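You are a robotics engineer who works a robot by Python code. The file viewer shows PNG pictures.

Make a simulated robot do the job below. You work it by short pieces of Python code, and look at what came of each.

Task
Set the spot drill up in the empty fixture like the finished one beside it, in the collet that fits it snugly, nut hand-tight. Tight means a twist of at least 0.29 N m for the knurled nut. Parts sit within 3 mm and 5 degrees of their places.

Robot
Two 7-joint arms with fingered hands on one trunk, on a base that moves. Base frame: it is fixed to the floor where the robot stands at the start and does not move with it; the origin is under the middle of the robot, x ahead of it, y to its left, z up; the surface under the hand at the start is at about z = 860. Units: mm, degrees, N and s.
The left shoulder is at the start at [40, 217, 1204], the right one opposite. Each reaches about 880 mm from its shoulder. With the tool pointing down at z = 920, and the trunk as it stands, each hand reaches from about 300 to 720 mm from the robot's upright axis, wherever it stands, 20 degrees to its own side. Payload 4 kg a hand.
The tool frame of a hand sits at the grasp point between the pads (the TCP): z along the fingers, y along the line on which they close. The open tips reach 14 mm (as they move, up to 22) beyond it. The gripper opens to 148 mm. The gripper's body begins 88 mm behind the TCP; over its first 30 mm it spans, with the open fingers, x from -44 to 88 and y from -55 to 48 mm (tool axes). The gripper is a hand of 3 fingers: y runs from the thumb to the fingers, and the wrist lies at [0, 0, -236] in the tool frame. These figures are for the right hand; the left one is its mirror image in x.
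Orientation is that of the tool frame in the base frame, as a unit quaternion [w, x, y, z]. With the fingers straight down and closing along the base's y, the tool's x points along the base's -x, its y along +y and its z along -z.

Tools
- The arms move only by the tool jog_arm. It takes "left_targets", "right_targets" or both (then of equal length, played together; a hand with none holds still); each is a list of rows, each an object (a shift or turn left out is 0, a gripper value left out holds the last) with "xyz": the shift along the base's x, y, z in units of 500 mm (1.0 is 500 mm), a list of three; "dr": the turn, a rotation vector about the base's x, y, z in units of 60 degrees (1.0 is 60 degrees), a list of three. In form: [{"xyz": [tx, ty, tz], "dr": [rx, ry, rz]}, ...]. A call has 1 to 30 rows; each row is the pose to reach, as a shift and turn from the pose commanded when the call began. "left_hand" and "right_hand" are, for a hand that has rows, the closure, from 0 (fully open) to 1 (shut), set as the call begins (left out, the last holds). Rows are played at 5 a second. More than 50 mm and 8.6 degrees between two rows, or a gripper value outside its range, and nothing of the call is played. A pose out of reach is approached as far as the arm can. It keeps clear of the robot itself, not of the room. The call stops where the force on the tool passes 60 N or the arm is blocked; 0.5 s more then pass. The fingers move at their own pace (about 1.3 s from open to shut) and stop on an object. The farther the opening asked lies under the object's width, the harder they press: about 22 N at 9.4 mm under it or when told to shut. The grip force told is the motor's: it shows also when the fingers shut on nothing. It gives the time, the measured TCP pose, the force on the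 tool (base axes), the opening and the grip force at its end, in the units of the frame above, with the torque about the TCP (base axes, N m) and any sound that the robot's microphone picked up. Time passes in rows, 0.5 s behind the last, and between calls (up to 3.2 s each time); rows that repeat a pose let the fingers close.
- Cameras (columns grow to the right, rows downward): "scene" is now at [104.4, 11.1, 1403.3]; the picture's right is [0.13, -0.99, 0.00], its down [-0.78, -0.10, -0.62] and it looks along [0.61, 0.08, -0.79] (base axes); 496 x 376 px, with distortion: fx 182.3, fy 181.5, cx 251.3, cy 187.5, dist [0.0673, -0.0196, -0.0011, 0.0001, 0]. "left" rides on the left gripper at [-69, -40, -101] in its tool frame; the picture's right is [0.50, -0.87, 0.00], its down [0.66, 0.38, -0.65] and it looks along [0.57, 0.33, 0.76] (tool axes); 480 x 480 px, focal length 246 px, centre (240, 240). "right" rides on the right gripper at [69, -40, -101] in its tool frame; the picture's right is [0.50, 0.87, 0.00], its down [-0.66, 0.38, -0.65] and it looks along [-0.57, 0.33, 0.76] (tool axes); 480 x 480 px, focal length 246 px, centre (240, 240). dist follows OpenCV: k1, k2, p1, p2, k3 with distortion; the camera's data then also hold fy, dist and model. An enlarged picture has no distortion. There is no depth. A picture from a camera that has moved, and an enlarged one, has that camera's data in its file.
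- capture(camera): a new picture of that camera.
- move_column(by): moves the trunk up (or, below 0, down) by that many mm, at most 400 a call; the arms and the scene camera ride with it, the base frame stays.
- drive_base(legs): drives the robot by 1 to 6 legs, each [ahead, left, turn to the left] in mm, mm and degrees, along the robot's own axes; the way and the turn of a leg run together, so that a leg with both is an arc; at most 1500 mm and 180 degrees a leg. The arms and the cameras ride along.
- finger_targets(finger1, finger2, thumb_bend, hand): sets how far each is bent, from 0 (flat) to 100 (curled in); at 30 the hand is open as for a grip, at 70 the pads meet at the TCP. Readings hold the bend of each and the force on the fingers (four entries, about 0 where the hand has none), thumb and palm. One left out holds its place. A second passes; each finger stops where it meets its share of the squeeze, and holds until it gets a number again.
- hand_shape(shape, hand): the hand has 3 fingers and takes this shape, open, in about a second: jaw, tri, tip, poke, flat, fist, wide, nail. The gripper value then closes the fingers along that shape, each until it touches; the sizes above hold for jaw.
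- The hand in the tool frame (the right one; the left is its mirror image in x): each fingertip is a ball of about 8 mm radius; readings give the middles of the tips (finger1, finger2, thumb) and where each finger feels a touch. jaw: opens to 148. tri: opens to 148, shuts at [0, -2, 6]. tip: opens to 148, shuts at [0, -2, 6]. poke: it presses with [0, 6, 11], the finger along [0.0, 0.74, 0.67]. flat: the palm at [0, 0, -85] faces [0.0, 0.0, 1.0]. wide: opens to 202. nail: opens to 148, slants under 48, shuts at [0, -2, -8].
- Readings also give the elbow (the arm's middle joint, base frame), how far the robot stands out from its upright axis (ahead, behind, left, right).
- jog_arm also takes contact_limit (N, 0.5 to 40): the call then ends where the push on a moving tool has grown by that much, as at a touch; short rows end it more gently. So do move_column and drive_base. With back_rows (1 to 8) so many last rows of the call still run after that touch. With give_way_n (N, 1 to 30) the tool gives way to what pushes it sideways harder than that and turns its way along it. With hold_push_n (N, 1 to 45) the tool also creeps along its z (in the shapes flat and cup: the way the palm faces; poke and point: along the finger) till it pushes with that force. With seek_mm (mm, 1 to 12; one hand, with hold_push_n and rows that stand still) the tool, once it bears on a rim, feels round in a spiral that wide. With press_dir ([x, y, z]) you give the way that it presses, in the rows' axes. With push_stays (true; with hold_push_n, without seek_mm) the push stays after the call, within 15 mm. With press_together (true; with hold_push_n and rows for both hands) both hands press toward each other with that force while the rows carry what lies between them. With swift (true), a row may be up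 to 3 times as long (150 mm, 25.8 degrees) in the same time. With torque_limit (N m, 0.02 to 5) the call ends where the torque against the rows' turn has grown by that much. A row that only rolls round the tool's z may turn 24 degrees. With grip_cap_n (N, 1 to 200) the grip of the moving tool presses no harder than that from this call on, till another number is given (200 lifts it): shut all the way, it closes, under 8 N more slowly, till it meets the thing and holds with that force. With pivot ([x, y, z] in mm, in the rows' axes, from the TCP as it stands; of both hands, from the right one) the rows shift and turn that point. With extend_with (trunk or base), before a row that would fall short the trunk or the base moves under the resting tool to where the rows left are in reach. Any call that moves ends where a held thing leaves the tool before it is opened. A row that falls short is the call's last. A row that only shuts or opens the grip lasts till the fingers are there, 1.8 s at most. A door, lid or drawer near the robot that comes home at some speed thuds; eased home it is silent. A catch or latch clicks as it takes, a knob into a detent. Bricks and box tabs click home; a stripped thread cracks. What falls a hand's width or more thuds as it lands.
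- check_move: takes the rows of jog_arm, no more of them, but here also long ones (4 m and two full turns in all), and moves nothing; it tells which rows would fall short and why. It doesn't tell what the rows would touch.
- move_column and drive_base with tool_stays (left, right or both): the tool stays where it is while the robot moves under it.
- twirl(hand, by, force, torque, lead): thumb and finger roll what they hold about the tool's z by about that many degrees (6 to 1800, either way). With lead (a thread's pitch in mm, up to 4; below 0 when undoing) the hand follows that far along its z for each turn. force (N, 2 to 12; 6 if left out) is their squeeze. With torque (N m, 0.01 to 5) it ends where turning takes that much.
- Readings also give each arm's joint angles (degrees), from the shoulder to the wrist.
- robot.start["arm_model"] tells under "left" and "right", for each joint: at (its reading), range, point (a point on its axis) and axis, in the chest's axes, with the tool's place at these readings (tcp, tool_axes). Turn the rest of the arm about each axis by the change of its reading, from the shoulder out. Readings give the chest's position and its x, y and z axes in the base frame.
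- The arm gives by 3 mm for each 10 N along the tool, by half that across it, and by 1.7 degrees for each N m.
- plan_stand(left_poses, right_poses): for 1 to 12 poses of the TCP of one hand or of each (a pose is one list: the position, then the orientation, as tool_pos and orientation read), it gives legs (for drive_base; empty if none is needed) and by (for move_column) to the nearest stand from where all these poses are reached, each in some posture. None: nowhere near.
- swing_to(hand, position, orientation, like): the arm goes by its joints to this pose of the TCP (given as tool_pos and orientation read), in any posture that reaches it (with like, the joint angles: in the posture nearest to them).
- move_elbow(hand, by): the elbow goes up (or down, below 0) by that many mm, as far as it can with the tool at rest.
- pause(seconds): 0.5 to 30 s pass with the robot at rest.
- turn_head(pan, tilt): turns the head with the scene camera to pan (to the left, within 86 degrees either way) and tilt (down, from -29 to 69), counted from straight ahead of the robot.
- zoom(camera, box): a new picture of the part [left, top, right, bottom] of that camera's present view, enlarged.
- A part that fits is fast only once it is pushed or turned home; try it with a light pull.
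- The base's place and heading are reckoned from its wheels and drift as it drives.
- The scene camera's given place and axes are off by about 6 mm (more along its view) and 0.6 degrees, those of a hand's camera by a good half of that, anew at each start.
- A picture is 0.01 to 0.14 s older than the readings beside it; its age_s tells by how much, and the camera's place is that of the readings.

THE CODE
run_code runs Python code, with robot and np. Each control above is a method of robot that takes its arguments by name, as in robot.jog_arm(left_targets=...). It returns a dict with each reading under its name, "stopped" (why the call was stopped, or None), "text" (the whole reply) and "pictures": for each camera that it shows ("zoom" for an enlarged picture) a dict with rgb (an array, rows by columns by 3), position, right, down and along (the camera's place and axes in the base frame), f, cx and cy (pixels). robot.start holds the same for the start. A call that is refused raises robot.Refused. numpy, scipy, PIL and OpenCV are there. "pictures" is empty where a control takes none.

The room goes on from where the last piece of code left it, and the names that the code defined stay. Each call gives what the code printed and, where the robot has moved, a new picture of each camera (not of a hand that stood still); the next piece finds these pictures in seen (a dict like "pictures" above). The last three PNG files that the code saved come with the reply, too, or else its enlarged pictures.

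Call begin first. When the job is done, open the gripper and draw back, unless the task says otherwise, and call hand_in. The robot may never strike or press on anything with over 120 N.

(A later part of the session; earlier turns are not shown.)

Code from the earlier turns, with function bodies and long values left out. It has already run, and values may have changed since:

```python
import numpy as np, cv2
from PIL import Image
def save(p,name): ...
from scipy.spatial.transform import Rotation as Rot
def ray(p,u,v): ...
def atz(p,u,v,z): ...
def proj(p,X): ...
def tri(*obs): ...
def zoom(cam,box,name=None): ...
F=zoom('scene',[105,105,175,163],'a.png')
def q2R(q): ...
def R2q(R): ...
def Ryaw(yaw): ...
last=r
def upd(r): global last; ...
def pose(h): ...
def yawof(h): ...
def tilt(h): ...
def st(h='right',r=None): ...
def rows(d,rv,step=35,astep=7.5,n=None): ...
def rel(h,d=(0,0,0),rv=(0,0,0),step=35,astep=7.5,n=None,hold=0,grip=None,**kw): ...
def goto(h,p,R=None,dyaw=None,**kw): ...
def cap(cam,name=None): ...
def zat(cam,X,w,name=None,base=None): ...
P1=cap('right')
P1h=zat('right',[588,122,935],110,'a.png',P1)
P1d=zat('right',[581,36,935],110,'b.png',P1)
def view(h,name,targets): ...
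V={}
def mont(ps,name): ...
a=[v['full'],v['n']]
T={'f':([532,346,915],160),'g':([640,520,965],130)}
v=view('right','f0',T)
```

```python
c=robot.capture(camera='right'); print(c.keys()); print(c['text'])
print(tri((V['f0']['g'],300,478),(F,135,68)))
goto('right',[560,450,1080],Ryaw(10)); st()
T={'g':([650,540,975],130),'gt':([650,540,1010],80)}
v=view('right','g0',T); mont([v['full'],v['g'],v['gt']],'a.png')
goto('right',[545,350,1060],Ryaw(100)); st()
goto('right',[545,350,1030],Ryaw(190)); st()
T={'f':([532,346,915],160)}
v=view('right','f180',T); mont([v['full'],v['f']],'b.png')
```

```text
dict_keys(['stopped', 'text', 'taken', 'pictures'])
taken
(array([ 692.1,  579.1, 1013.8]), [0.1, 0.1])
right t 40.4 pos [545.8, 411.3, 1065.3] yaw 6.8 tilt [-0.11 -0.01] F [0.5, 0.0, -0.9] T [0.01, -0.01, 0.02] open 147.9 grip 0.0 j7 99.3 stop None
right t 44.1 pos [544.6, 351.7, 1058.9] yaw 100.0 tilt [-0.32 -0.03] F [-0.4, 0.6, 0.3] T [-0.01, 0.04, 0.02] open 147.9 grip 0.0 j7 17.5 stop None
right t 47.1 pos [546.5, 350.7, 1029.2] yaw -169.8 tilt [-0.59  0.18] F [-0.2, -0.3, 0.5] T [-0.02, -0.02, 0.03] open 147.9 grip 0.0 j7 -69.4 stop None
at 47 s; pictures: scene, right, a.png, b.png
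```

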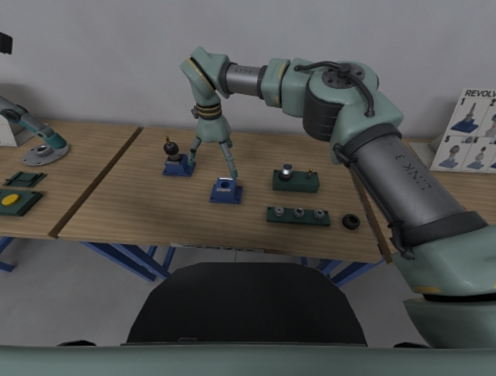

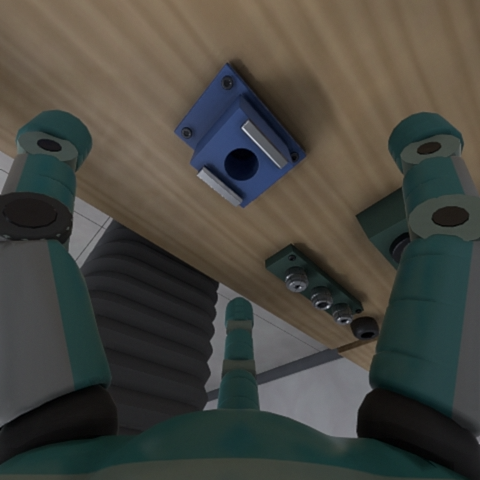

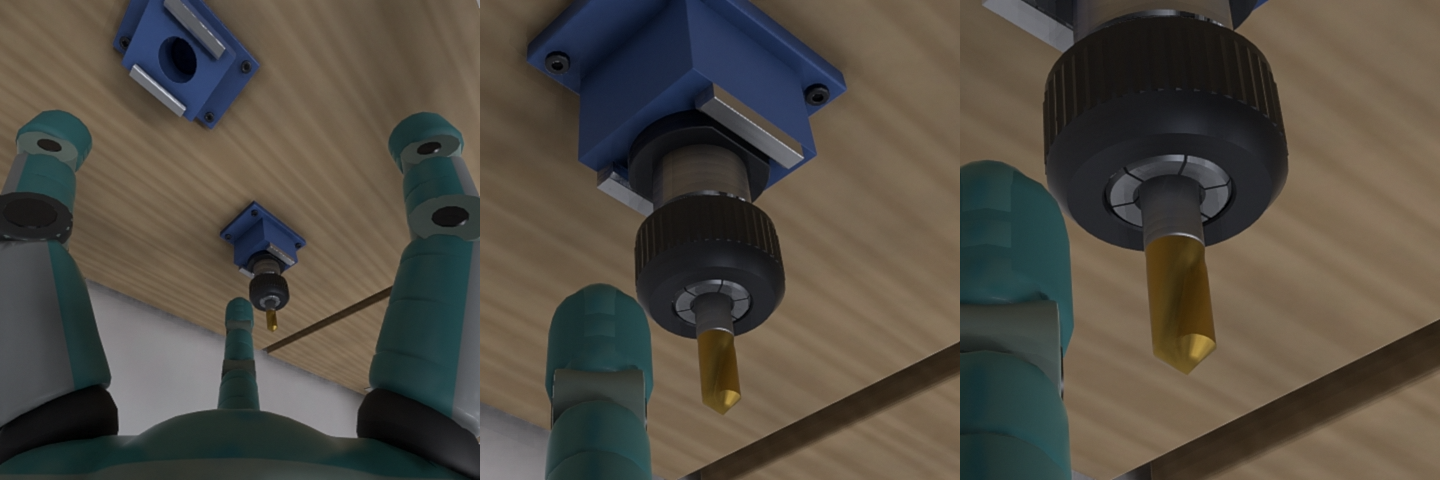

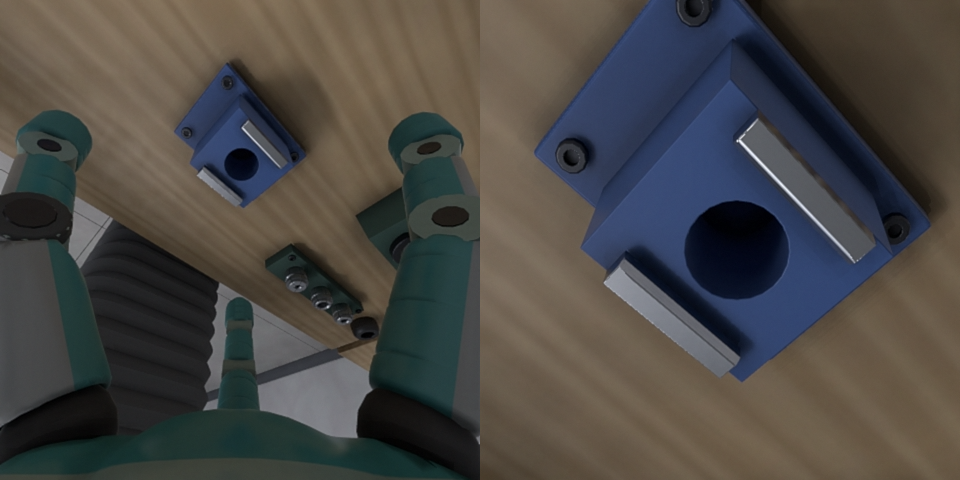

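```python
from scipy.optimize import least_squares
from scipy.ndimage import map_coordinates, gaussian_filter
CAL={'right':np.zeros(6),'left':np.zeros(6),'scene':np.zeros(6)}
def cor(p,c):
    M=np.array([p['right'],p['down'],p['along']],float).T
    U,_,Vt=np.linalg.svd(M); M=U@Vt
    M2=M@Rot.from_rotvec(np.radians(c[3:6])).as_matrix()
    q=dict(p); q['position']=np.array(p['position'],float)+M@c[:3]
    q['right'],q['down'],q['along']=M2.T
    return q
def projN(p,X):
    r=np.atleast_2d(X)-p['position']; z=r@p['along']
    return np.c_[p['cx']+p['f']*(r@p['right'])/z,p['cy']+p['f']*(r@p['down'])/z]
def backN(p,uv,z):
    uv=np.atleast_2d(uv)
    d=p['along']+((uv[:,0]-p['cx'])/p['f'])[:,None]*p['right']+((uv[:,1]-p['cy'])/p['f'])[:,None]*p['down']
    return p['position']+d*((z-p['position'][2])/d[:,2])[:,None]
def circ(c,r,n=90):
    a=np.linspace(0,2*np.pi,n,endpoint=False)
    return np.c_[c[0]+r*np.cos(a),c[1]+r*np.sin(a),np.full(n,c[2])]
def edges(p,uv0,z,r,pol,win=8):
    # horizontal circle at height z about pixel uv0; pol=+1: brighter outside
    g=gaussian_filter(np.asarray(p['rgb'],float).mean(2),0.8)
    c=backN(p,np.array(uv0,float),z)[0]
    for it,w in enumerate((win,win/2,3)):
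        P=projN(p,circ(c,r)); Q=projN(p,circ(c,r+0.5)); N=Q-P; N/=np.linalg.norm(N,axis=1)[:,None]
        s=np.arange(-w,w+.01,0.25)
        S=P[:,None]+s[None,:,None]*N[:,None]
        I=map_coordinates(g,[S[...,1]-0.5,S[...,0]-0.5],order=1,mode='nearest')
        D=np.gradient(I,axis=1); D=np.abs(D) if pol==0 else D*pol
        k=D.argmax(1); E=S[np.arange(len(k)),k]; strength=D.max(1)
        ok=strength>0.25*np.median(strength)
        W=backN(p,E,z)
        f=least_squares(lambda x:np.hypot(W[ok,0]-x[0],W[ok,1]-x[1])-x[2],[c[0],c[1],r],loss='cauchy',f_scale=0.15)
        c=np.array([f.x[0],f.x[1],z]); r=f.x[2]
    res=np.hypot(W[:,0]-c[0],W[:,1]-c[1])-r
    ok&=np.abs(res)<0.4
    return E[ok],c,r
def draw(p,ptsl,col=(255,0,0),gain=1.0):
    im=np.clip(np.asarray(p['rgb'] if isinstance(p,dict) else p).astype(float)*gain,0,255).astype(np.uint8).copy()
    for pts in ptsl:
        for u,v in pts:
            if 0<=u<im.shape[1] and 0<=v<im.shape[0]: im[int(v),int(u)]=col
    return im
obs={'h':[('h0','h',(232,273)),('h90','h',(254,265)),('h180','h',(246,294))],
     'f':[('f90','f',(250,223)),('f0','f',(223,224)),('f180','f',(256,249))],
     'n':[('n0','n',(214,228)),('n90','n',(248,206))],
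     'c1':[('c180','c1',(266,217)),('c90','c1',(228,217)),('c0','c1',(231,243))],
     'c2':[('c180','c2',(264,226)),('c90','c2',(227,209)),('c0','c2',(227,238))],
     'c3':[('c180','c3',(278,232)),('c90','c3',(233,180)),('c0','c3',(213,237))]}
r0={'h':16.2,'f':16,'n':13.5,'c1':4.1,'c2':9.1,'c3':6.2}
ED={};X0={};ims=[]
for k,o in obs.items():
    X,e=tri(*[(V[a][b],*uv) for a,b,uv in o]); X0[k]=X; print(k,X,e)
    ED[k]=[]
    for a,b,uv in o:
        E,c,rr=edges(V[a][b],uv,X[2],r0[k],+1); ED[k].append((V[a][b],E)); print('   ',a,len(E),c.round(1),round(rr,2))
        ims.append(cv2.resize(draw(V[a][b],[E],gain=1.5)[90:390,90:390],(300,300)))
ims.append(ims[0]*0)
Image.fromarray(np.vstack([np.hstack(ims[i:i+6]) for i in (0,6,12)])).save('a.png')
```

```text
h [586.8 116.9 953.3] [0.9, 1.1, 0.4]
    h0 90 [588.1 118.  953.3] 17.3
    h90 90 [585.7 116.5 953.3] 17.17
    h180 90 [585.7 116.8 953.3] 17.31
f [531.6 340.  912.1] [0.5, 0.5, 0.4]
    f90 90 [531.4 341.5 912.1] 16.2
    f0 90 [532.1 340.6 912.1] 16.05
    f180 90 [530.9 338.7 912.1] 16.13
n [413.2 -87.3 880.6] [0.3, 0.3]
    n0 70 [413.6 -87.5 880.6] 13.86
    n90 89 [412.9 -86.2 880.6] 14.26
c1 [439.2 155.1 898.3] [1.4, 0.1, 1.5]
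    c180 72 [440.  153.7 898.3] 4.48
    c90 77 [439.2 154.9 898.3] 4.14
    c0 77 [438.6 156.5 898.3] 4.34
c2 [433.9  87.  898.1] [1.0, 0.2, 1.1]
    c180 78 [434.7  85.7 898.1] 9.57
    c90 89 [434.   87.2 898.1] 9.29
    c0 86 [433.6  88.1 898.1] 9.29
c3 [428.8  19.5 897.9] [1.7, 0.1, 1.6]
    c180 74 [429.2  18.2 897.9] 6.59
    c90 85 [428.6  19.7 897.9] 6.53
    c0 84 [428.2  20.5 897.9] 6.49
at 47 s; pictures: a.png
```

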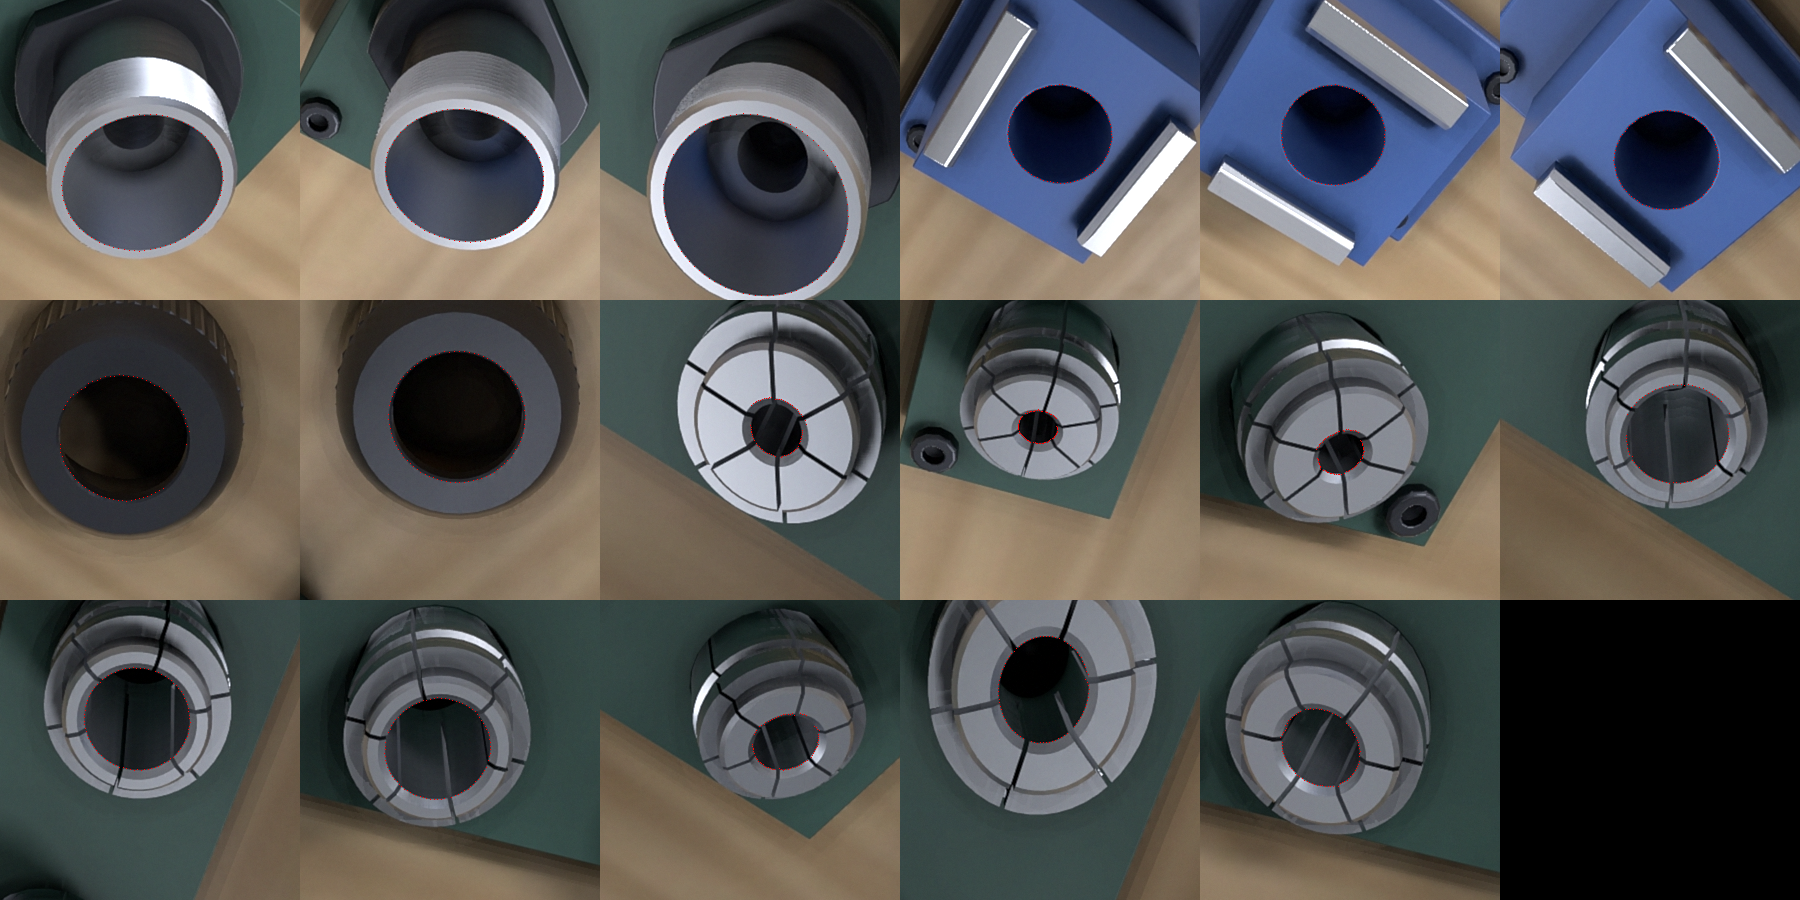

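```python
keys=list(ED)
def unpack(x): return x[:6],{k:x[6+4*i:10+4*i] for i,k in enumerate(keys)}
def resid(x):
    c,O=unpack(x); out=[c[:3]/3*1.0,c[3:]/0.35*1.0]
    for k in keys:
        for p,E in ED[k]:
            W=backN(cor(p,c),E,O[k][2]); out.append((np.hypot(W[:,0]-O[k][0],W[:,1]-O[k][1])-O[k][3])/0.3*np.sqrt(3/len(E)))
    return np.concatenate(out)
x0=np.r_[np.zeros(6),np.concatenate([np.r_[X0[k],r0[k]] for k in keys])]
f=least_squares(resid,x0); c,O=unpack(f.x); CAL['right']=c
print(c.round(2),f.cost)
for k in keys:
    print(k,O[k].round(2))
    for p,E in ED[k]:
        W=backN(cor(p,c),E,O[k][2]); g=least_squares(lambda x:np.hypot(W[:,0]-x[0],W[:,1]-x[1])-x[2],O[k][[0,1,3]]); print('    ',(g.x-O[k][[0,1,3]]).round(2))
def C_(p,h='right'): return cor(p,CAL[h])
# drill
print('tip',tri((C_(V['h0']['d']),200,248),(C_(V['h90']['d']),1247-960,247),(C_(V['h180']['d']),1229-960,305)))
print('hole',tri((C_(V['h0']['d']),234,165),(C_(V['h90']['d']),1218-960,156),(C_(V['h180']['d']),1207-960,187)))
ims=[cv2.resize(draw(V[a]['d'],[],gain=1.8)[100:340,140:340],None,fx=3,fy=3,interpolation=cv2.INTER_CUBIC) for a in ('h0','h90','h180')]
mont(ims,'a.png')
```

```text
[ 1.52  4.22  2.36 -0.23 -0.62  0.39] 40.074689679419784
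h [586.74 114.46 967.17  16.21]
     [0.58 0.51 0.02]
     [-0.32 -1.02 -0.09]
     [-0.26  0.51  0.03]
f [531.71 340.04 928.47  15.04]
     [0.43 0.35 0.06]
     [-0.38 -0.06 -0.07]
     [-0.05 -0.29 -0.  ]
n [413.19 -86.89 895.92  13.22]
     [-0.05 -0.68 -0.21]
     [0.13 0.47 0.15]
c1 [439.73 151.4  912.12   4.09]
     [ 0.27 -0.25  0.13]
     [-0.16  0.24 -0.16]
     [-0.14  0.01  0.  ]
c2 [434.09  87.19 912.23   8.85]
     [ 0.25 -0.12  0.16]
     [-0.17  0.26 -0.08]
     [-0.08 -0.16 -0.08]
c3 [428.23  23.56 912.     6.17]
     [0.14 0.01 0.06]
     [-0.12  0.19 -0.02]
     [-0.01 -0.21 -0.04]
tip (array([577.6,  32. , 965.4]), [0.7, 0.6, 0.5])
hole (array([579.3,  31.1, 914.9]), [0.7, 0.9, 0.4])
at 47 s; pictures: a.png
```

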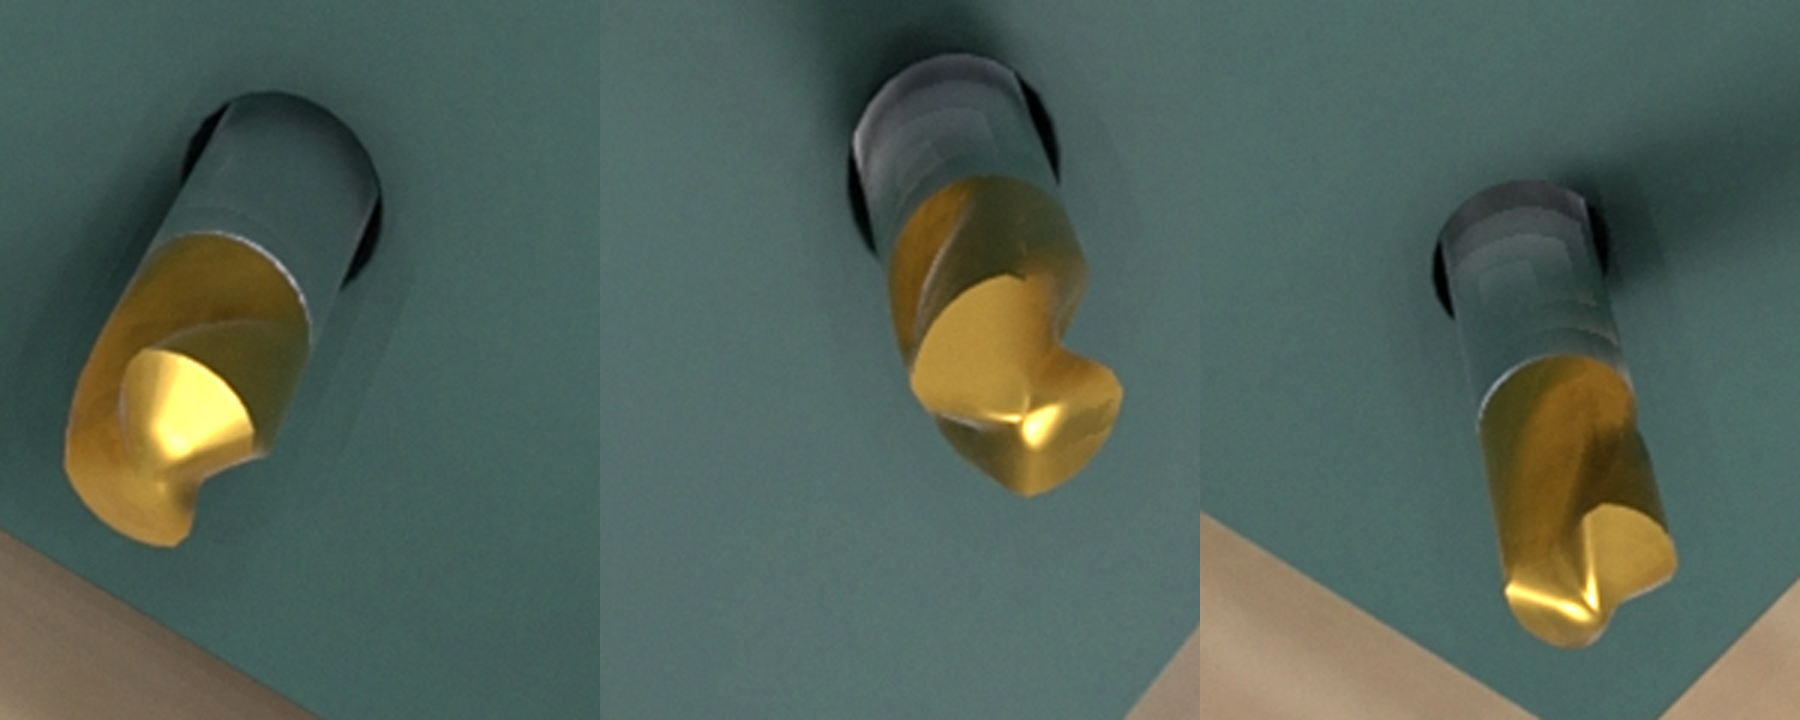

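```python
print(last['text'])
p0,Rc=pose('right')
for tgt in ([532,340,1100],[532,340,950],[532,380,1050],[532,420,1050]):
    d=(np.array(tgt)-p0)/500
    print(tgt,robot.check_move(right_targets=[{'xyz':list(d)}])['text'])
```

```text
time: 47.1
left_tool_pos: [363.8, 649.1, 1225.5]
left_orientation: [-0.001, 0.001, 1.0, 0.0]
left_force: [0.0, -0.2, 0.5]
left_ft_torque: [-0.01, 0.01, -0.02]
left_opening: 148.0
left_grasp_force: 0.0
left_shape: jaw
left_bend: [30.0, 30.0, 30.0]
left_finger forces: [0.0, 0.0, 0.1, 0.0, 0.0, 0.0]
left_fingertips: [[-70.8, 40.4, 6.0], [71.6, 39.9, 5.4], [0.8, -82.4, 6.1]]
left_joint angles: [140.0, 67.6, -106.3, 105.8, -125.0, 150.1, -110.8]
left_elbow: [154.8, 790.7, 1340.7]
right_tool_pos: [546.5, 350.7, 1029.2]
right_orientation: [-0.002, 0.996, 0.089, -0.005]
right_force: [-0.2, -0.3, 0.5]
right_ft_torque: [-0.02, -0.02, 0.03]
right_opening: 147.9
right_grasp_force: 0.0
right_shape: jaw
right_bend: [30.0, 30.0, 30.0]
right_finger forces: [0.0, 0.0, 0.0, 0.0, 0.0, 0.0]
right_fingertips: [[71.1, 40.9, 5.9], [-71.3, 41.0, 6.3], [0.2, -82.9, 5.3]]
right_joint angles: [100.8, -8.0, -100.6, 56.9, -106.6, 103.7, -69.4]
right_elbow: [394.8, 110.7, 1277.2]
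right joints allow a turn about the tool's z of: [260.0, -100.0]
trunk travel left (down, up): [-388.0, 118.0]
robot x, y, heading: [3.7, 248.5, -0.2]
stands out: [633.0, 276.0, 618.0, 276.0]
chest position: [6.0, 251.0, 1218.8]
chest axes: [[1.0, -0.0019, -0.0043], [0.0019, 1.0, -0.0024], [0.0043, 0.0024, 1.0]]
head pan, tilt: [0.1, 50.0]
[532, 340, 1100] every row is in reach
right fingertips at the last pose, as now bent (base frame): [[609.0, 312.0, 1094.0], [469.0, 287.0, 1095.0], [517.0, 420.0, 1095.0]]
[532, 340, 950] every row is in reach
right fingertips at the last pose, as now bent (base frame): [[609.0, 312.0, 944.0], [469.0, 287.0, 945.0], [517.0, 420.0, 945.0]]
[532, 380, 1050] every row is in reach
right fingertips at the last pose, as now bent (base frame): [[609.0, 352.0, 1044.0], [469.0, 327.0, 1045.0], [517.0, 460.0, 1045.0]]
[532, 420, 1050] every row is in reach
right fingertips at the last pose, as now bent (base frame): [[609.0, 392.0, 1044.0], [469.0, 367.0, 1045.0], [517.0, 500.0, 1045.0]]
at 47 s; pictures: scene
```

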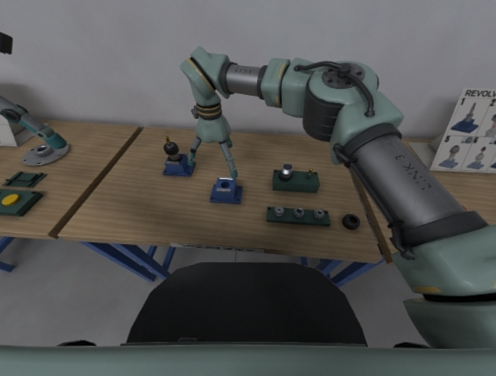

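```python
goto('right',[520,230,1100],Ryaw(150))
upd(robot.drive_base(legs=[[0,130,0]])); st(); print(last['robot x, y, heading'])
def settle(t=0.6):
    return upd(robot.pause(seconds=t))
T={'f':([532,340,920],150),'h':([587,116,955],100)}
V2=[]
def cv(p,R,ks):
    goto('right',p,R); settle(1.0); st()
    P=cap('right'); o={'full':P,'pose':pose('right')}
    for k in ks:
        X,w=TT[k]; uv=proj(P,X); d=(np.array(X)-P['position'])@P['along']
        if d>0 and 25<uv[0]<455 and 25<uv[1]<330:
            o[k]=zat('right',X,max(80,w*246/d),None,P)
    V2.append(o); return o
TT={'f':([532,340,920],110),'h':([587,116,960],70),'c1':([439,153,905],60),'c2':([434,87,905],60),'c3':([428,22,905],60),'n':([413,-87,890],80),'d':([578,32,945],70)}
ks=list(TT)
o1=cv([560,230,1080],Ryaw(150),ks)
o2=cv([600,120,1060],Ryaw(150),ks)
o3=cv([460,60,1020],Ryaw(150),ks)
for o,n in zip((o1,o2,o3),'abc'):
    print([k for k in o if k in TT]); mont([cv2.resize(np.asarray(o[k]['rgb']),(300,300)) for k in o if k!='pose'],n+'.png')
```

```text
right t 51.1 pos [519.9, 359.9, 1101.0] yaw 150.0 tilt [ 0.3 -0.2] F [-0.2, 0.4, -0.5] T [0.03, -0.01, -0.01] open 147.9 grip 0.0 j7 -26.8 stop None
[2.3, 378.2, 0.0]
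right t 53.6 pos [562.2, 230.1, 1079.2] yaw 150.0 tilt [ 0. -0.] F [-0.1, 0.1, -0.4] T [0.01, -0.02, 0.0] open 147.9 grip 0.1 j7 -41.6 stop None
right t 56.4 pos [597.5, 120.2, 1061.0] yaw 150.0 tilt [ 0. -0.] F [-0.3, 0.4, -1.0] T [0.01, 0.0, -0.02] open 147.9 grip 0.0 j7 -58.5 stop None
right t 59.0 pos [460.1, 60.2, 1019.9] yaw 150.0 tilt [ 0. -0.] F [-0.4, -0.6, -0.2] T [0.0, 0.02, 0.01] open 147.9 grip 0.1 j7 -42.8 stop None
['f', 'h', 'c1', 'c2', 'c3', 'n']
['f', 'h', 'c1', 'c2', 'c3', 'n', 'd']
['c1', 'c2', 'c3', 'n']
at 59 s; pictures: scene, right, left, c.png
```

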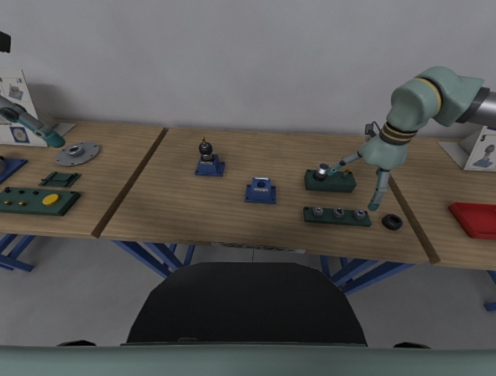

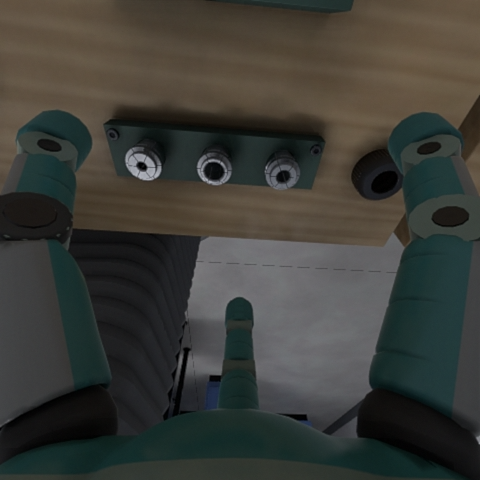

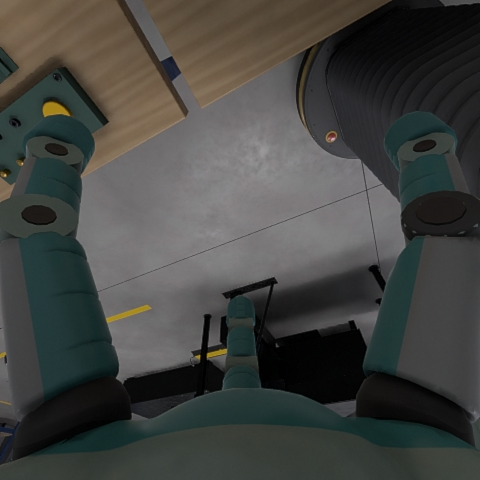

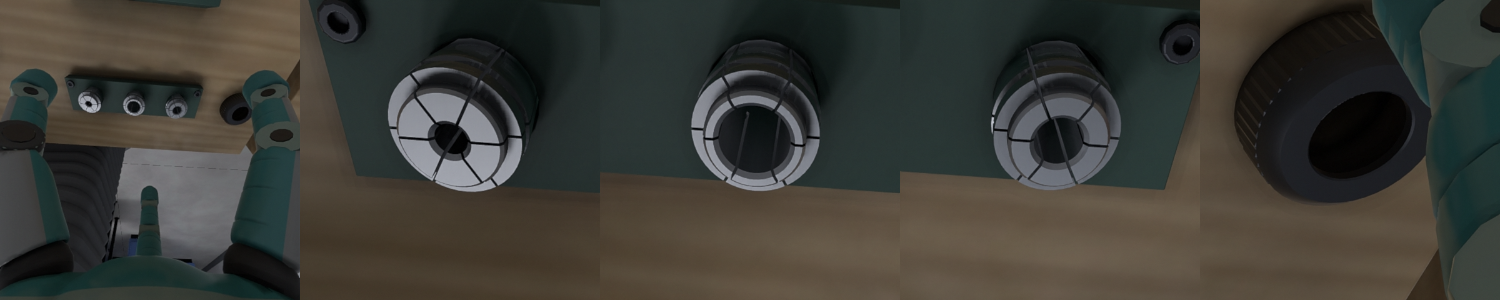

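```python
cv([440,-60,1010],Ryaw(60),ks)
cv([590,80,1030],Ryaw(60),ks)
cv([540,230,1060],Ryaw(60),ks)
cv([530,335,1000],Ryaw(60),ks)
cv([520,340,1010],Ryaw(-20),ks)
cv([450,150,1040],Ryaw(-20),ks)
cv([400,0,1020],Ryaw(-20),ks)
cv([575,90,1030],Ryaw(0),ks)
for o in V2: print([k for k in o if k in TT])
```

```text
right t 63.0 pos [440.1, -59.4, 1009.6] yaw 60.3 tilt [-0.12  0.2 ] F [-0.3, -0.5, 0.2] T [-0.01, -0.01, -0.01] open 147.9 grip 0.0 j7 24.4 stop None
right t 65.9 pos [590.4, 80.5, 1030.2] yaw 59.6 tilt [ 0.27 -0.24] F [-0.5, -0.8, -0.1] T [-0.01, 0.04, 0.03] open 147.9 grip 0.1 j7 28.5 stop None
right t 68.6 pos [541.8, 228.5, 1059.6] yaw 60.2 tilt [-0.08 -0.31] F [0.0, -0.3, -0.3] T [0.03, 0.0, -0.01] open 147.9 grip 0.0 j7 50.5 stop None
right t 71.5 pos [529.8, 334.8, 1000.8] yaw 60.1 tilt [-0.17  0.3 ] F [0.5, -0.3, 0.4] T [-0.01, -0.06, 0.03] open 147.9 grip 0.0 j7 63.4 stop None
right t 75.1 pos [518.9, 340.0, 1010.4] yaw -20.0 tilt [ 0.21 -0.15] F [-0.6, -0.1, 0.5] T [-0.04, -0.03, -0.02] open 147.9 grip 0.0 j7 139.7 stop None
right t 77.9 pos [449.7, 150.8, 1040.7] yaw -20.0 tilt [-0.27 -0.19] F [-1.2, 0.5, -0.9] T [0.02, -0.01, -0.02] open 147.9 grip 0.0 j7 132.3 stop None
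right t 81.3 pos [398.1, -1.4, 1017.8] yaw -19.9 tilt [-0.11  0.02] F [-0.4, -0.2, 0.4] T [0.02, 0.01, 0.0] open 147.9 grip 0.1 j7 114.1 stop None
right t 84.1 pos [575.0, 90.8, 1028.2] yaw 0.1 tilt [0.23 0.34] F [-0.3, -0.8, -0.2] T [0.02, 0.03, 0.05] open 147.9 grip 0.0 j7 88.2 stop None
['f', 'h', 'c1', 'c2', 'c3', 'n']
['f', 'h', 'c1', 'c2', 'c3', 'n', 'd']
['c1', 'c2', 'c3', 'n']
['h', 'c1', 'c2', 'c3', 'n', 'd']
['f', 'h', 'c1', 'c2', 'd']
['f', 'c1']
['f']
['f']
['f', 'h', 'c1', 'c2', 'c3', 'd']
['h', 'c1', 'c2', 'c3', 'n', 'd']
['f', 'h', 'd']
at 84 s; pictures: scene, right, 159_zoom.png, 160_zoom.png, 161_zoom.png
```

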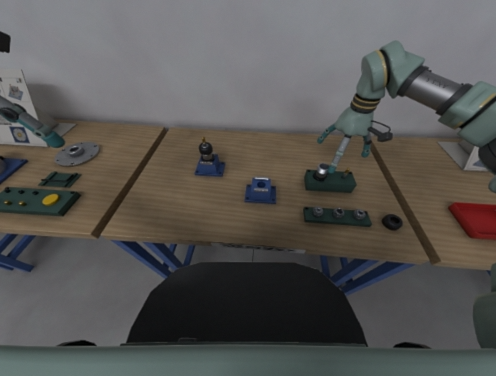

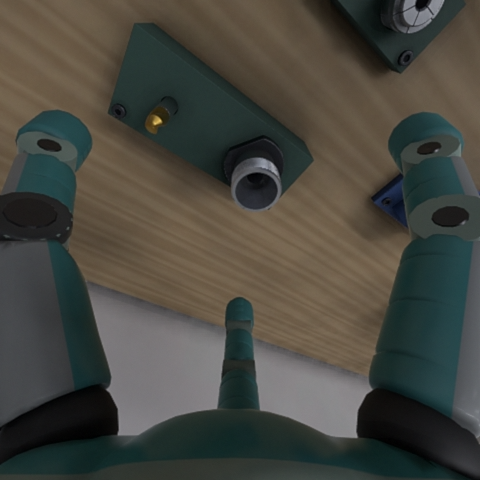

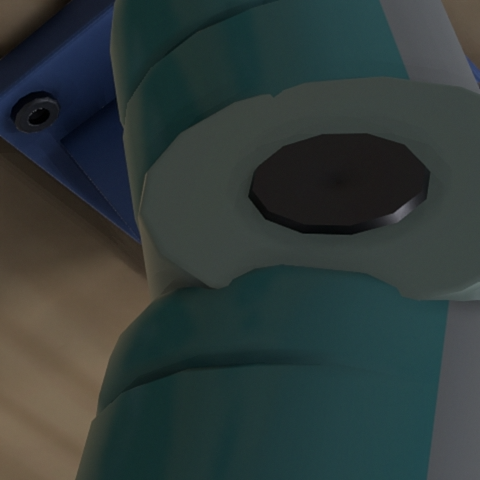

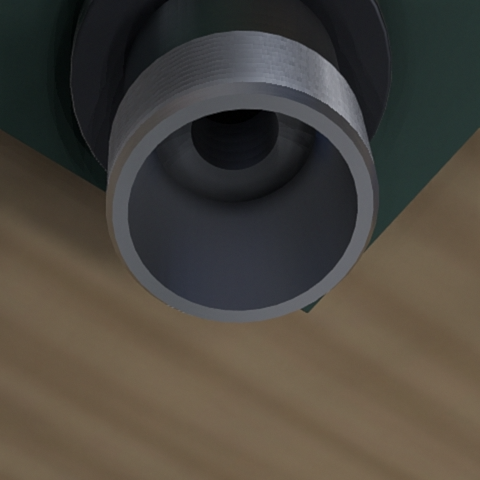

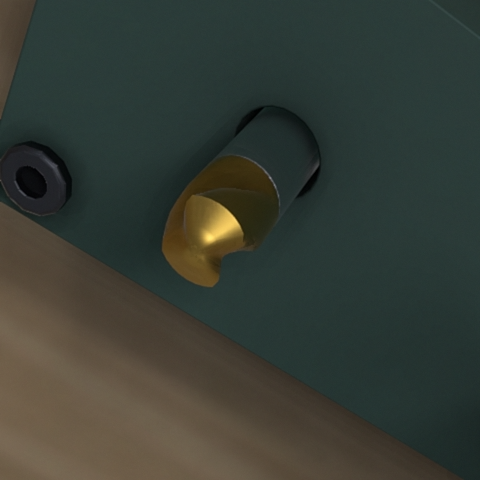

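```python
ED={k:[] for k in keys}; ims=[]
cprev=CAL['right'].copy()
def edges2(p,X,rr,pol=1):
    best=None
    uv=projN(p,np.array(X[:3]))[0]
    g=gaussian_filter(np.asarray(p['rgb'],float).mean(2),1.5)
    P=projN(p,circ(X,rr*0.94,40)); Q=projN(p,circ(X,rr*1.06+0.2,40))
    for du in range(-40,41,2):
        for dv in range(-40,41,2):
            a=map_coordinates(g,[P[:,1]+dv,P[:,0]+du],order=1,mode='nearest');b=map_coordinates(g,[Q[:,1]+dv,Q[:,0]+du],order=1,mode='nearest')
            s=np.mean(np.tanh(pol*(b-a)/15))
            if best is None or s>best[0]: best=(s,du,dv)
    E,c,r_=edges(p,uv+best[1:],X[2],rr,pol,win=5)
    return E,c,r_,best
for i,o in enumerate(V2):
    for k in keys:
        if k in o:
            p=cor(o[k],cprev*0.5); X=(O[k][:3]+X0[k])/2
            E,c_,rr,b=edges2(p,X,(O[k][3]*1.03))
            good=len(E)>55 and b[0]>0.4
            print(i,k,len(E),c_.round(1),round(rr,2),np.round(b,2),good)
            if good:
                ED[k].append((o[k],E)); ims.append(cv2.resize(draw(o[k],[E,E+[1,0],E+[0,1]],gain=1.5)[90:390,90:390],(190,190)))
while len(ims)%10: ims.append(ims[0]*0)
Image.fromarray(np.vstack([np.hstack(ims[i:i+10]) for i in range(0,len(ims),10)])).save('a.png')
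```

```text
0 h 90 [586.3 110.8 960.2] 16.93 [ 0.96 28.    0.  ] True
0 f 90 [533.9 340.  920.3] 15.67 [  1.  -2. -10.] True
0 n 26 [423.1 -91.4 888.3] 14.42 [  0.36  40.   -30.  ] False
0 c1 83 [438.5 150.5 905.2] 4.05 [ 0.94 10.    2.  ] True
0 c2 78 [432.9  83.9 905.2] 9.06 [ 0.99 12.    2.  ] True
0 c3 76 [427.1  17.9 904.9] 6.28 [ 0.96 12.    4.  ] True
1 h 90 [586.7 113.4 960.2] 16.74 [ 1. 12.  4.] True
1 f 43 [521.3 348.2 920.3] 15.49 [  0.17 -10.    40.  ] False
1 n 78 [413.4 -89.2 888.3] 13.23 [0.93 8.   0.  ] True
1 c1 71 [440.4 151.4 905.2] 3.93 [ 0.96  8.   -4.  ] True
1 c2 75 [434.7  85.4 905.2] 9.0 [ 0.99  8.   -4.  ] True
1 c3 77 [428.7  20.  904.9] 6.25 [ 0.98  6.   -2.  ] True
2 n 83 [412.1 -89.4 888.3] 13.34 [ 0.91 10.    6.  ] True
2 c1 78 [439.2 152.1 905.2] 4.19 [0.94 8.   0.  ] True
2 c2 81 [433.8  85.8 905.2] 9.34 [0.98 6.   4.  ] True
2 c3 79 [427.9  20.3 904.9] 6.59 [0.93 4.   4.  ] True
3 h 70 [588.1 112.9 960.2] 16.34 [ 0.68 -8.   -8.  ] True
3 n 84 [413.  -88.5 888.3] 13.64 [  0.98   0.   -12.  ] True
3 c1 45 [440.5 152.  905.2] 5.56 [ 0.43 -4.   -8.  ] False
3 c2 83 [434.9  84.8 905.2] 8.92 [ 0.98 -4.   -8.  ] True
3 c3 77 [429.2  20.3 904.9] 6.33 [ 0.95 -4.   -8.  ] True
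4 h 90 [587.1 115.3 960.2] 16.75 [ 1.  0. -2.] True
4 f 90 [534.8 340.  920.3] 15.39 [  1. -12.   0.] True
4 c1 78 [438.6 152.4 905.2] 3.98 [ 0.96  6.   -6.  ] True
4 c2 60 [426.9  88.6 905.2] 8.92 [ 0.12 40.   10.  ] False
5 f 90 [532.3 338.9 920.3] 15.53 [ 1. -2. -4.] True
5 c1 74 [436.2 150.2 905.2] 4.35 [  0.95  32.   -32.  ] True
6 f 90 [531.6 340.9 920.3] 15.64 [1. 2. 2.] True
7 f 90 [532.5 339.1 920.3] 15.55 [ 0.99 -4.    0.  ] True
8 h 90 [588.9 113.5 960.2] 16.71 [  1. -12.   4.] True
8 f 88 [535.9 342.3 920.3] 15.6 [ 0.99  0.   14.  ] True
8 c1 66 [438.  152.5 905.2] 4.45 [  0.92  -4.   -12.  ] True
8 c2 88 [433.1  85.7 905.2] 9.04 [ 0.97 -6.   -8.  ] True
8 c3 85 [427.4  20.3 904.9] 6.56 [  0.93 -12.    -8.  ] True
9 h 90 [591.3 114.3 960.2] 16.71 [  1. -14.  10.] True
9 n 81 [413.4 -89.1 888.3] 13.39 [  0.85 -12.    -4.  ] True
9 c1 80 [440.6 152.3 905.2] 3.99 [  0.91 -10.     4.  ] True
9 c2 81 [435.   85.7 905.2] 9.21 [ 0.97 -8.    0.  ] True
9 c3 77 [429.3  20.1 904.9] 6.6 [ 0.92 -8.    2.  ] True
10 h 90 [586.  115.8 960.2] 16.68 [ 1.  2. -6.] True
10 f 43 [526.6 325.3 920.3] 15.45 [  0.43 -16.   -38.  ] False
at 84 s; pictures: a.png
```

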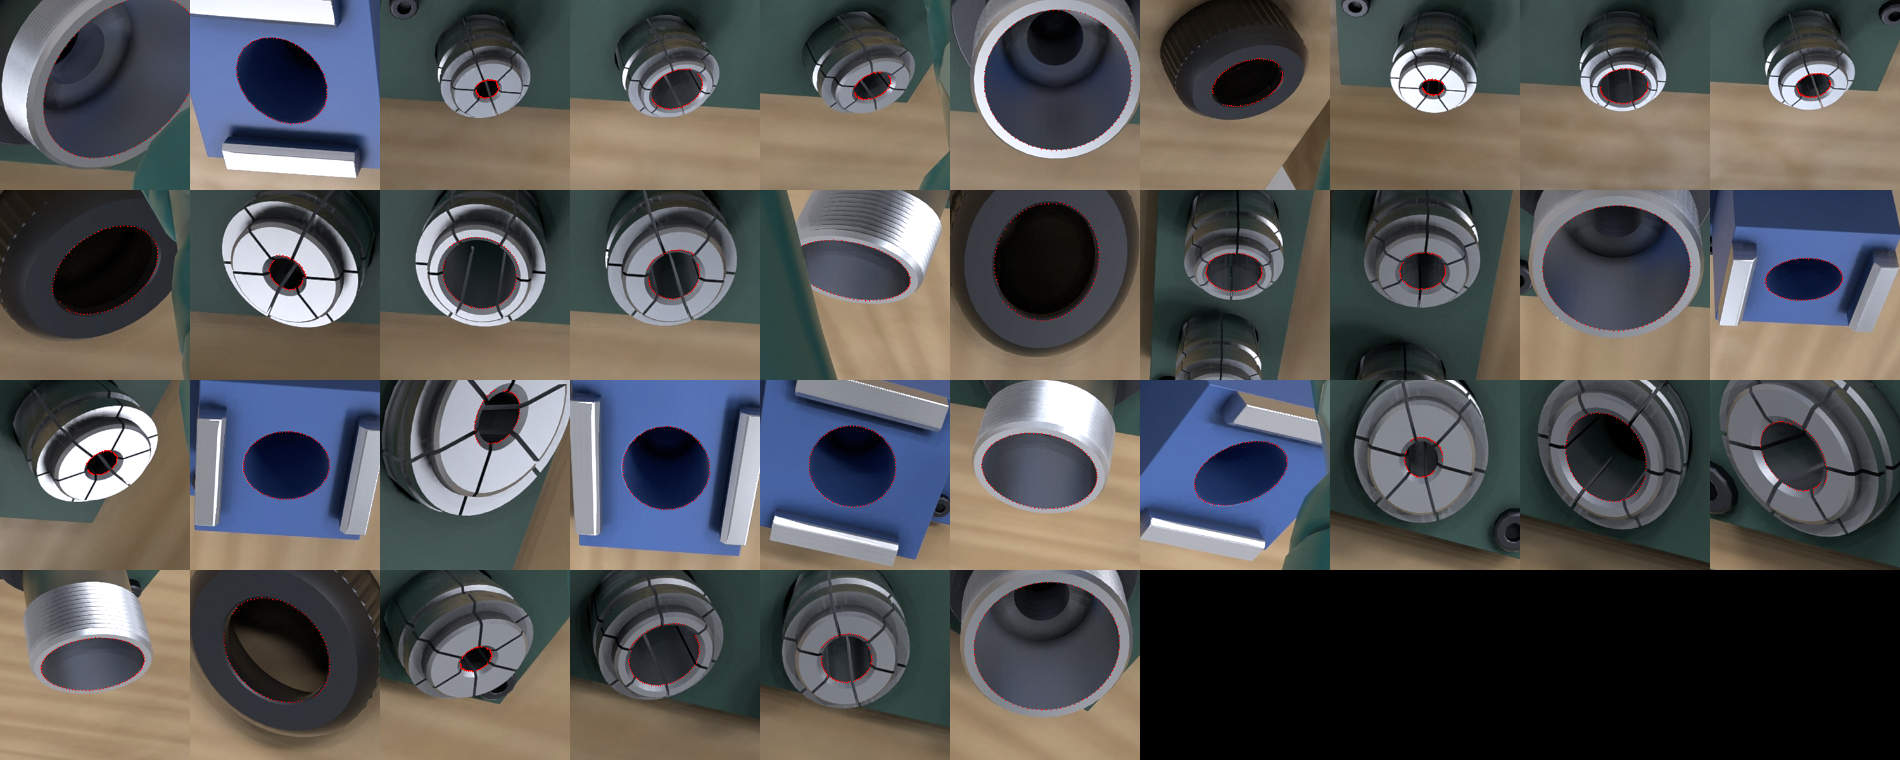

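```python
vid={id(o[k]):i for i,o in enumerate(V2) for k in keys if k in o}
nv=len(V2)
def resid2(x):
    c,Oo=unpack(x); dv=x[30:].reshape(nv,6)
    out=[c[:3]/3,c[3:]/0.35,(dv[:,:3]/0.4).ravel(),(dv[:,3:]/0.08).ravel()]
    for k in keys:
        for p,E in ED[k]:
            W=backN(cor(p,c+dv[vid[id(p)]]),E[::3],Oo[k][2]); s=0.1 if k in 'hf' else 0.25
            out.append((np.hypot(W[:,0]-Oo[k][0],W[:,1]-Oo[k][1])-Oo[k][3])/s*np.sqrt(3/len(W)))
    return np.concatenate(out)
x0=np.r_[cprev*0.5,np.concatenate([O[k] for k in keys]),np.zeros(6*nv)]
f=least_squares(resid2,x0); c,O=unpack(f.x); CAL['right']=c.copy()
cov=np.linalg.inv(f.jac.T@f.jac); sd=np.sqrt(np.diag(cov))
print(c.round(2),sd[:6].round(2),f.cost)
for i,k in enumerate(keys): print(k,O[k].round(2),sd[6+4*i:10+4*i].round(2))
print(f.x[30:].reshape(nv,6).round(2))
# nominal camera in tool frame
for o in V2[:4]:
    p,R=o['pose']; print(R.inv().apply(o['full']['position']-p).round(1), R.inv().apply(cor(o['full'],c)['position']-p).round(1))
```

```text
[ 0.18  1.7   1.03 -0.52 -0.13 -0.32] [0.25 1.96 2.26 0.05 0.06 0.06] 65.85528206484774
h [586.68 114.54 963.68  16.53] [0.2  0.2  3.   0.03]
f [532.47 339.49 923.58  15.42] [0.27 0.29 3.01 0.03]
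n [414.3  -88.09 890.67  13.34] [0.37 0.38 3.02 0.08]
c1 [438.6  151.47 907.17   4.12] [0.22 0.22 3.01 0.05]
c2 [433.97  85.48 907.45   9.06] [0.23 0.23 3.01 0.06]
c3 [428.96  20.43 907.39   6.4 ] [0.27 0.26 3.01 0.06]
[[-0.15 -0.3   1.11  0.   -0.06  0.04]
 [-0.4   0.18  0.12 -0.03 -0.06  0.03]
 [ 0.29 -0.35 -0.19  0.07  0.05  0.  ]
 [ 0.19  0.16 -0.69 -0.06 -0.02 -0.13]
 [ 0.29  0.12 -0.23 -0.05  0.08  0.01]
 [-0.09  0.44  0.08 -0.07 -0.05  0.05]
 [-0.24 -0.56 -0.32  0.08 -0.03 -0.01]
 [ 0.5   0.25 -0.05 -0.04  0.07  0.02]
 [-0.29 -0.39  0.15  0.08  0.04 -0.01]
 [ 0.52 -0.12  0.12  0.08  0.06  0.  ]
 [-0.62  0.61 -0.08 -0.09 -0.08 -0.01]]
[  68.5  -40.5 -103.4] [  66.9  -39.4 -103.7]
[  69.3  -41.2 -100.7] [  67.7  -40.1 -101. ]
[  67.4  -39.9 -101.8] [  65.8  -38.7 -102.1]
[  68.8  -37.7 -100.7] [  67.2  -36.6 -101. ]
at 84 s; pictures: none, as the robot has not moved
```

```python
def up(p,s=2,gain=1.6,grid=True):
    im=cv2.resize(draw(p,[],gain=gain),None,fx=s,fy=s,interpolation=cv2.INTER_CUBIC)
    if grid:
        for t in range(0,500,40):
            cv2.putText(im,str(t),(t*s+2,12),0,0.4,(255,255,0),1); cv2.putText(im,str(t),(2,t*s+12),0,0.4,(255,255,0),1)
            for w in range(0,500,40):
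                if t*s<im.shape[1] and w*s<im.shape[0]: cv2.circle(im,(t*s,w*s),1,(255,255,0),-1)
    return im
mont([up(V['h0']['h'],gain=2.2),up(V['h180']['h'],gain=2.2)],'a.png')
mont([up(V2[6]['f'],gain=1.2),up(V2[7]['f'],gain=1.2)],'b.png')
mont([up(V2[9]['d']),up(V2[8]['d'])],'c.png')
```

```text
at 84 s; pictures: a.png, b.png, c.png
```

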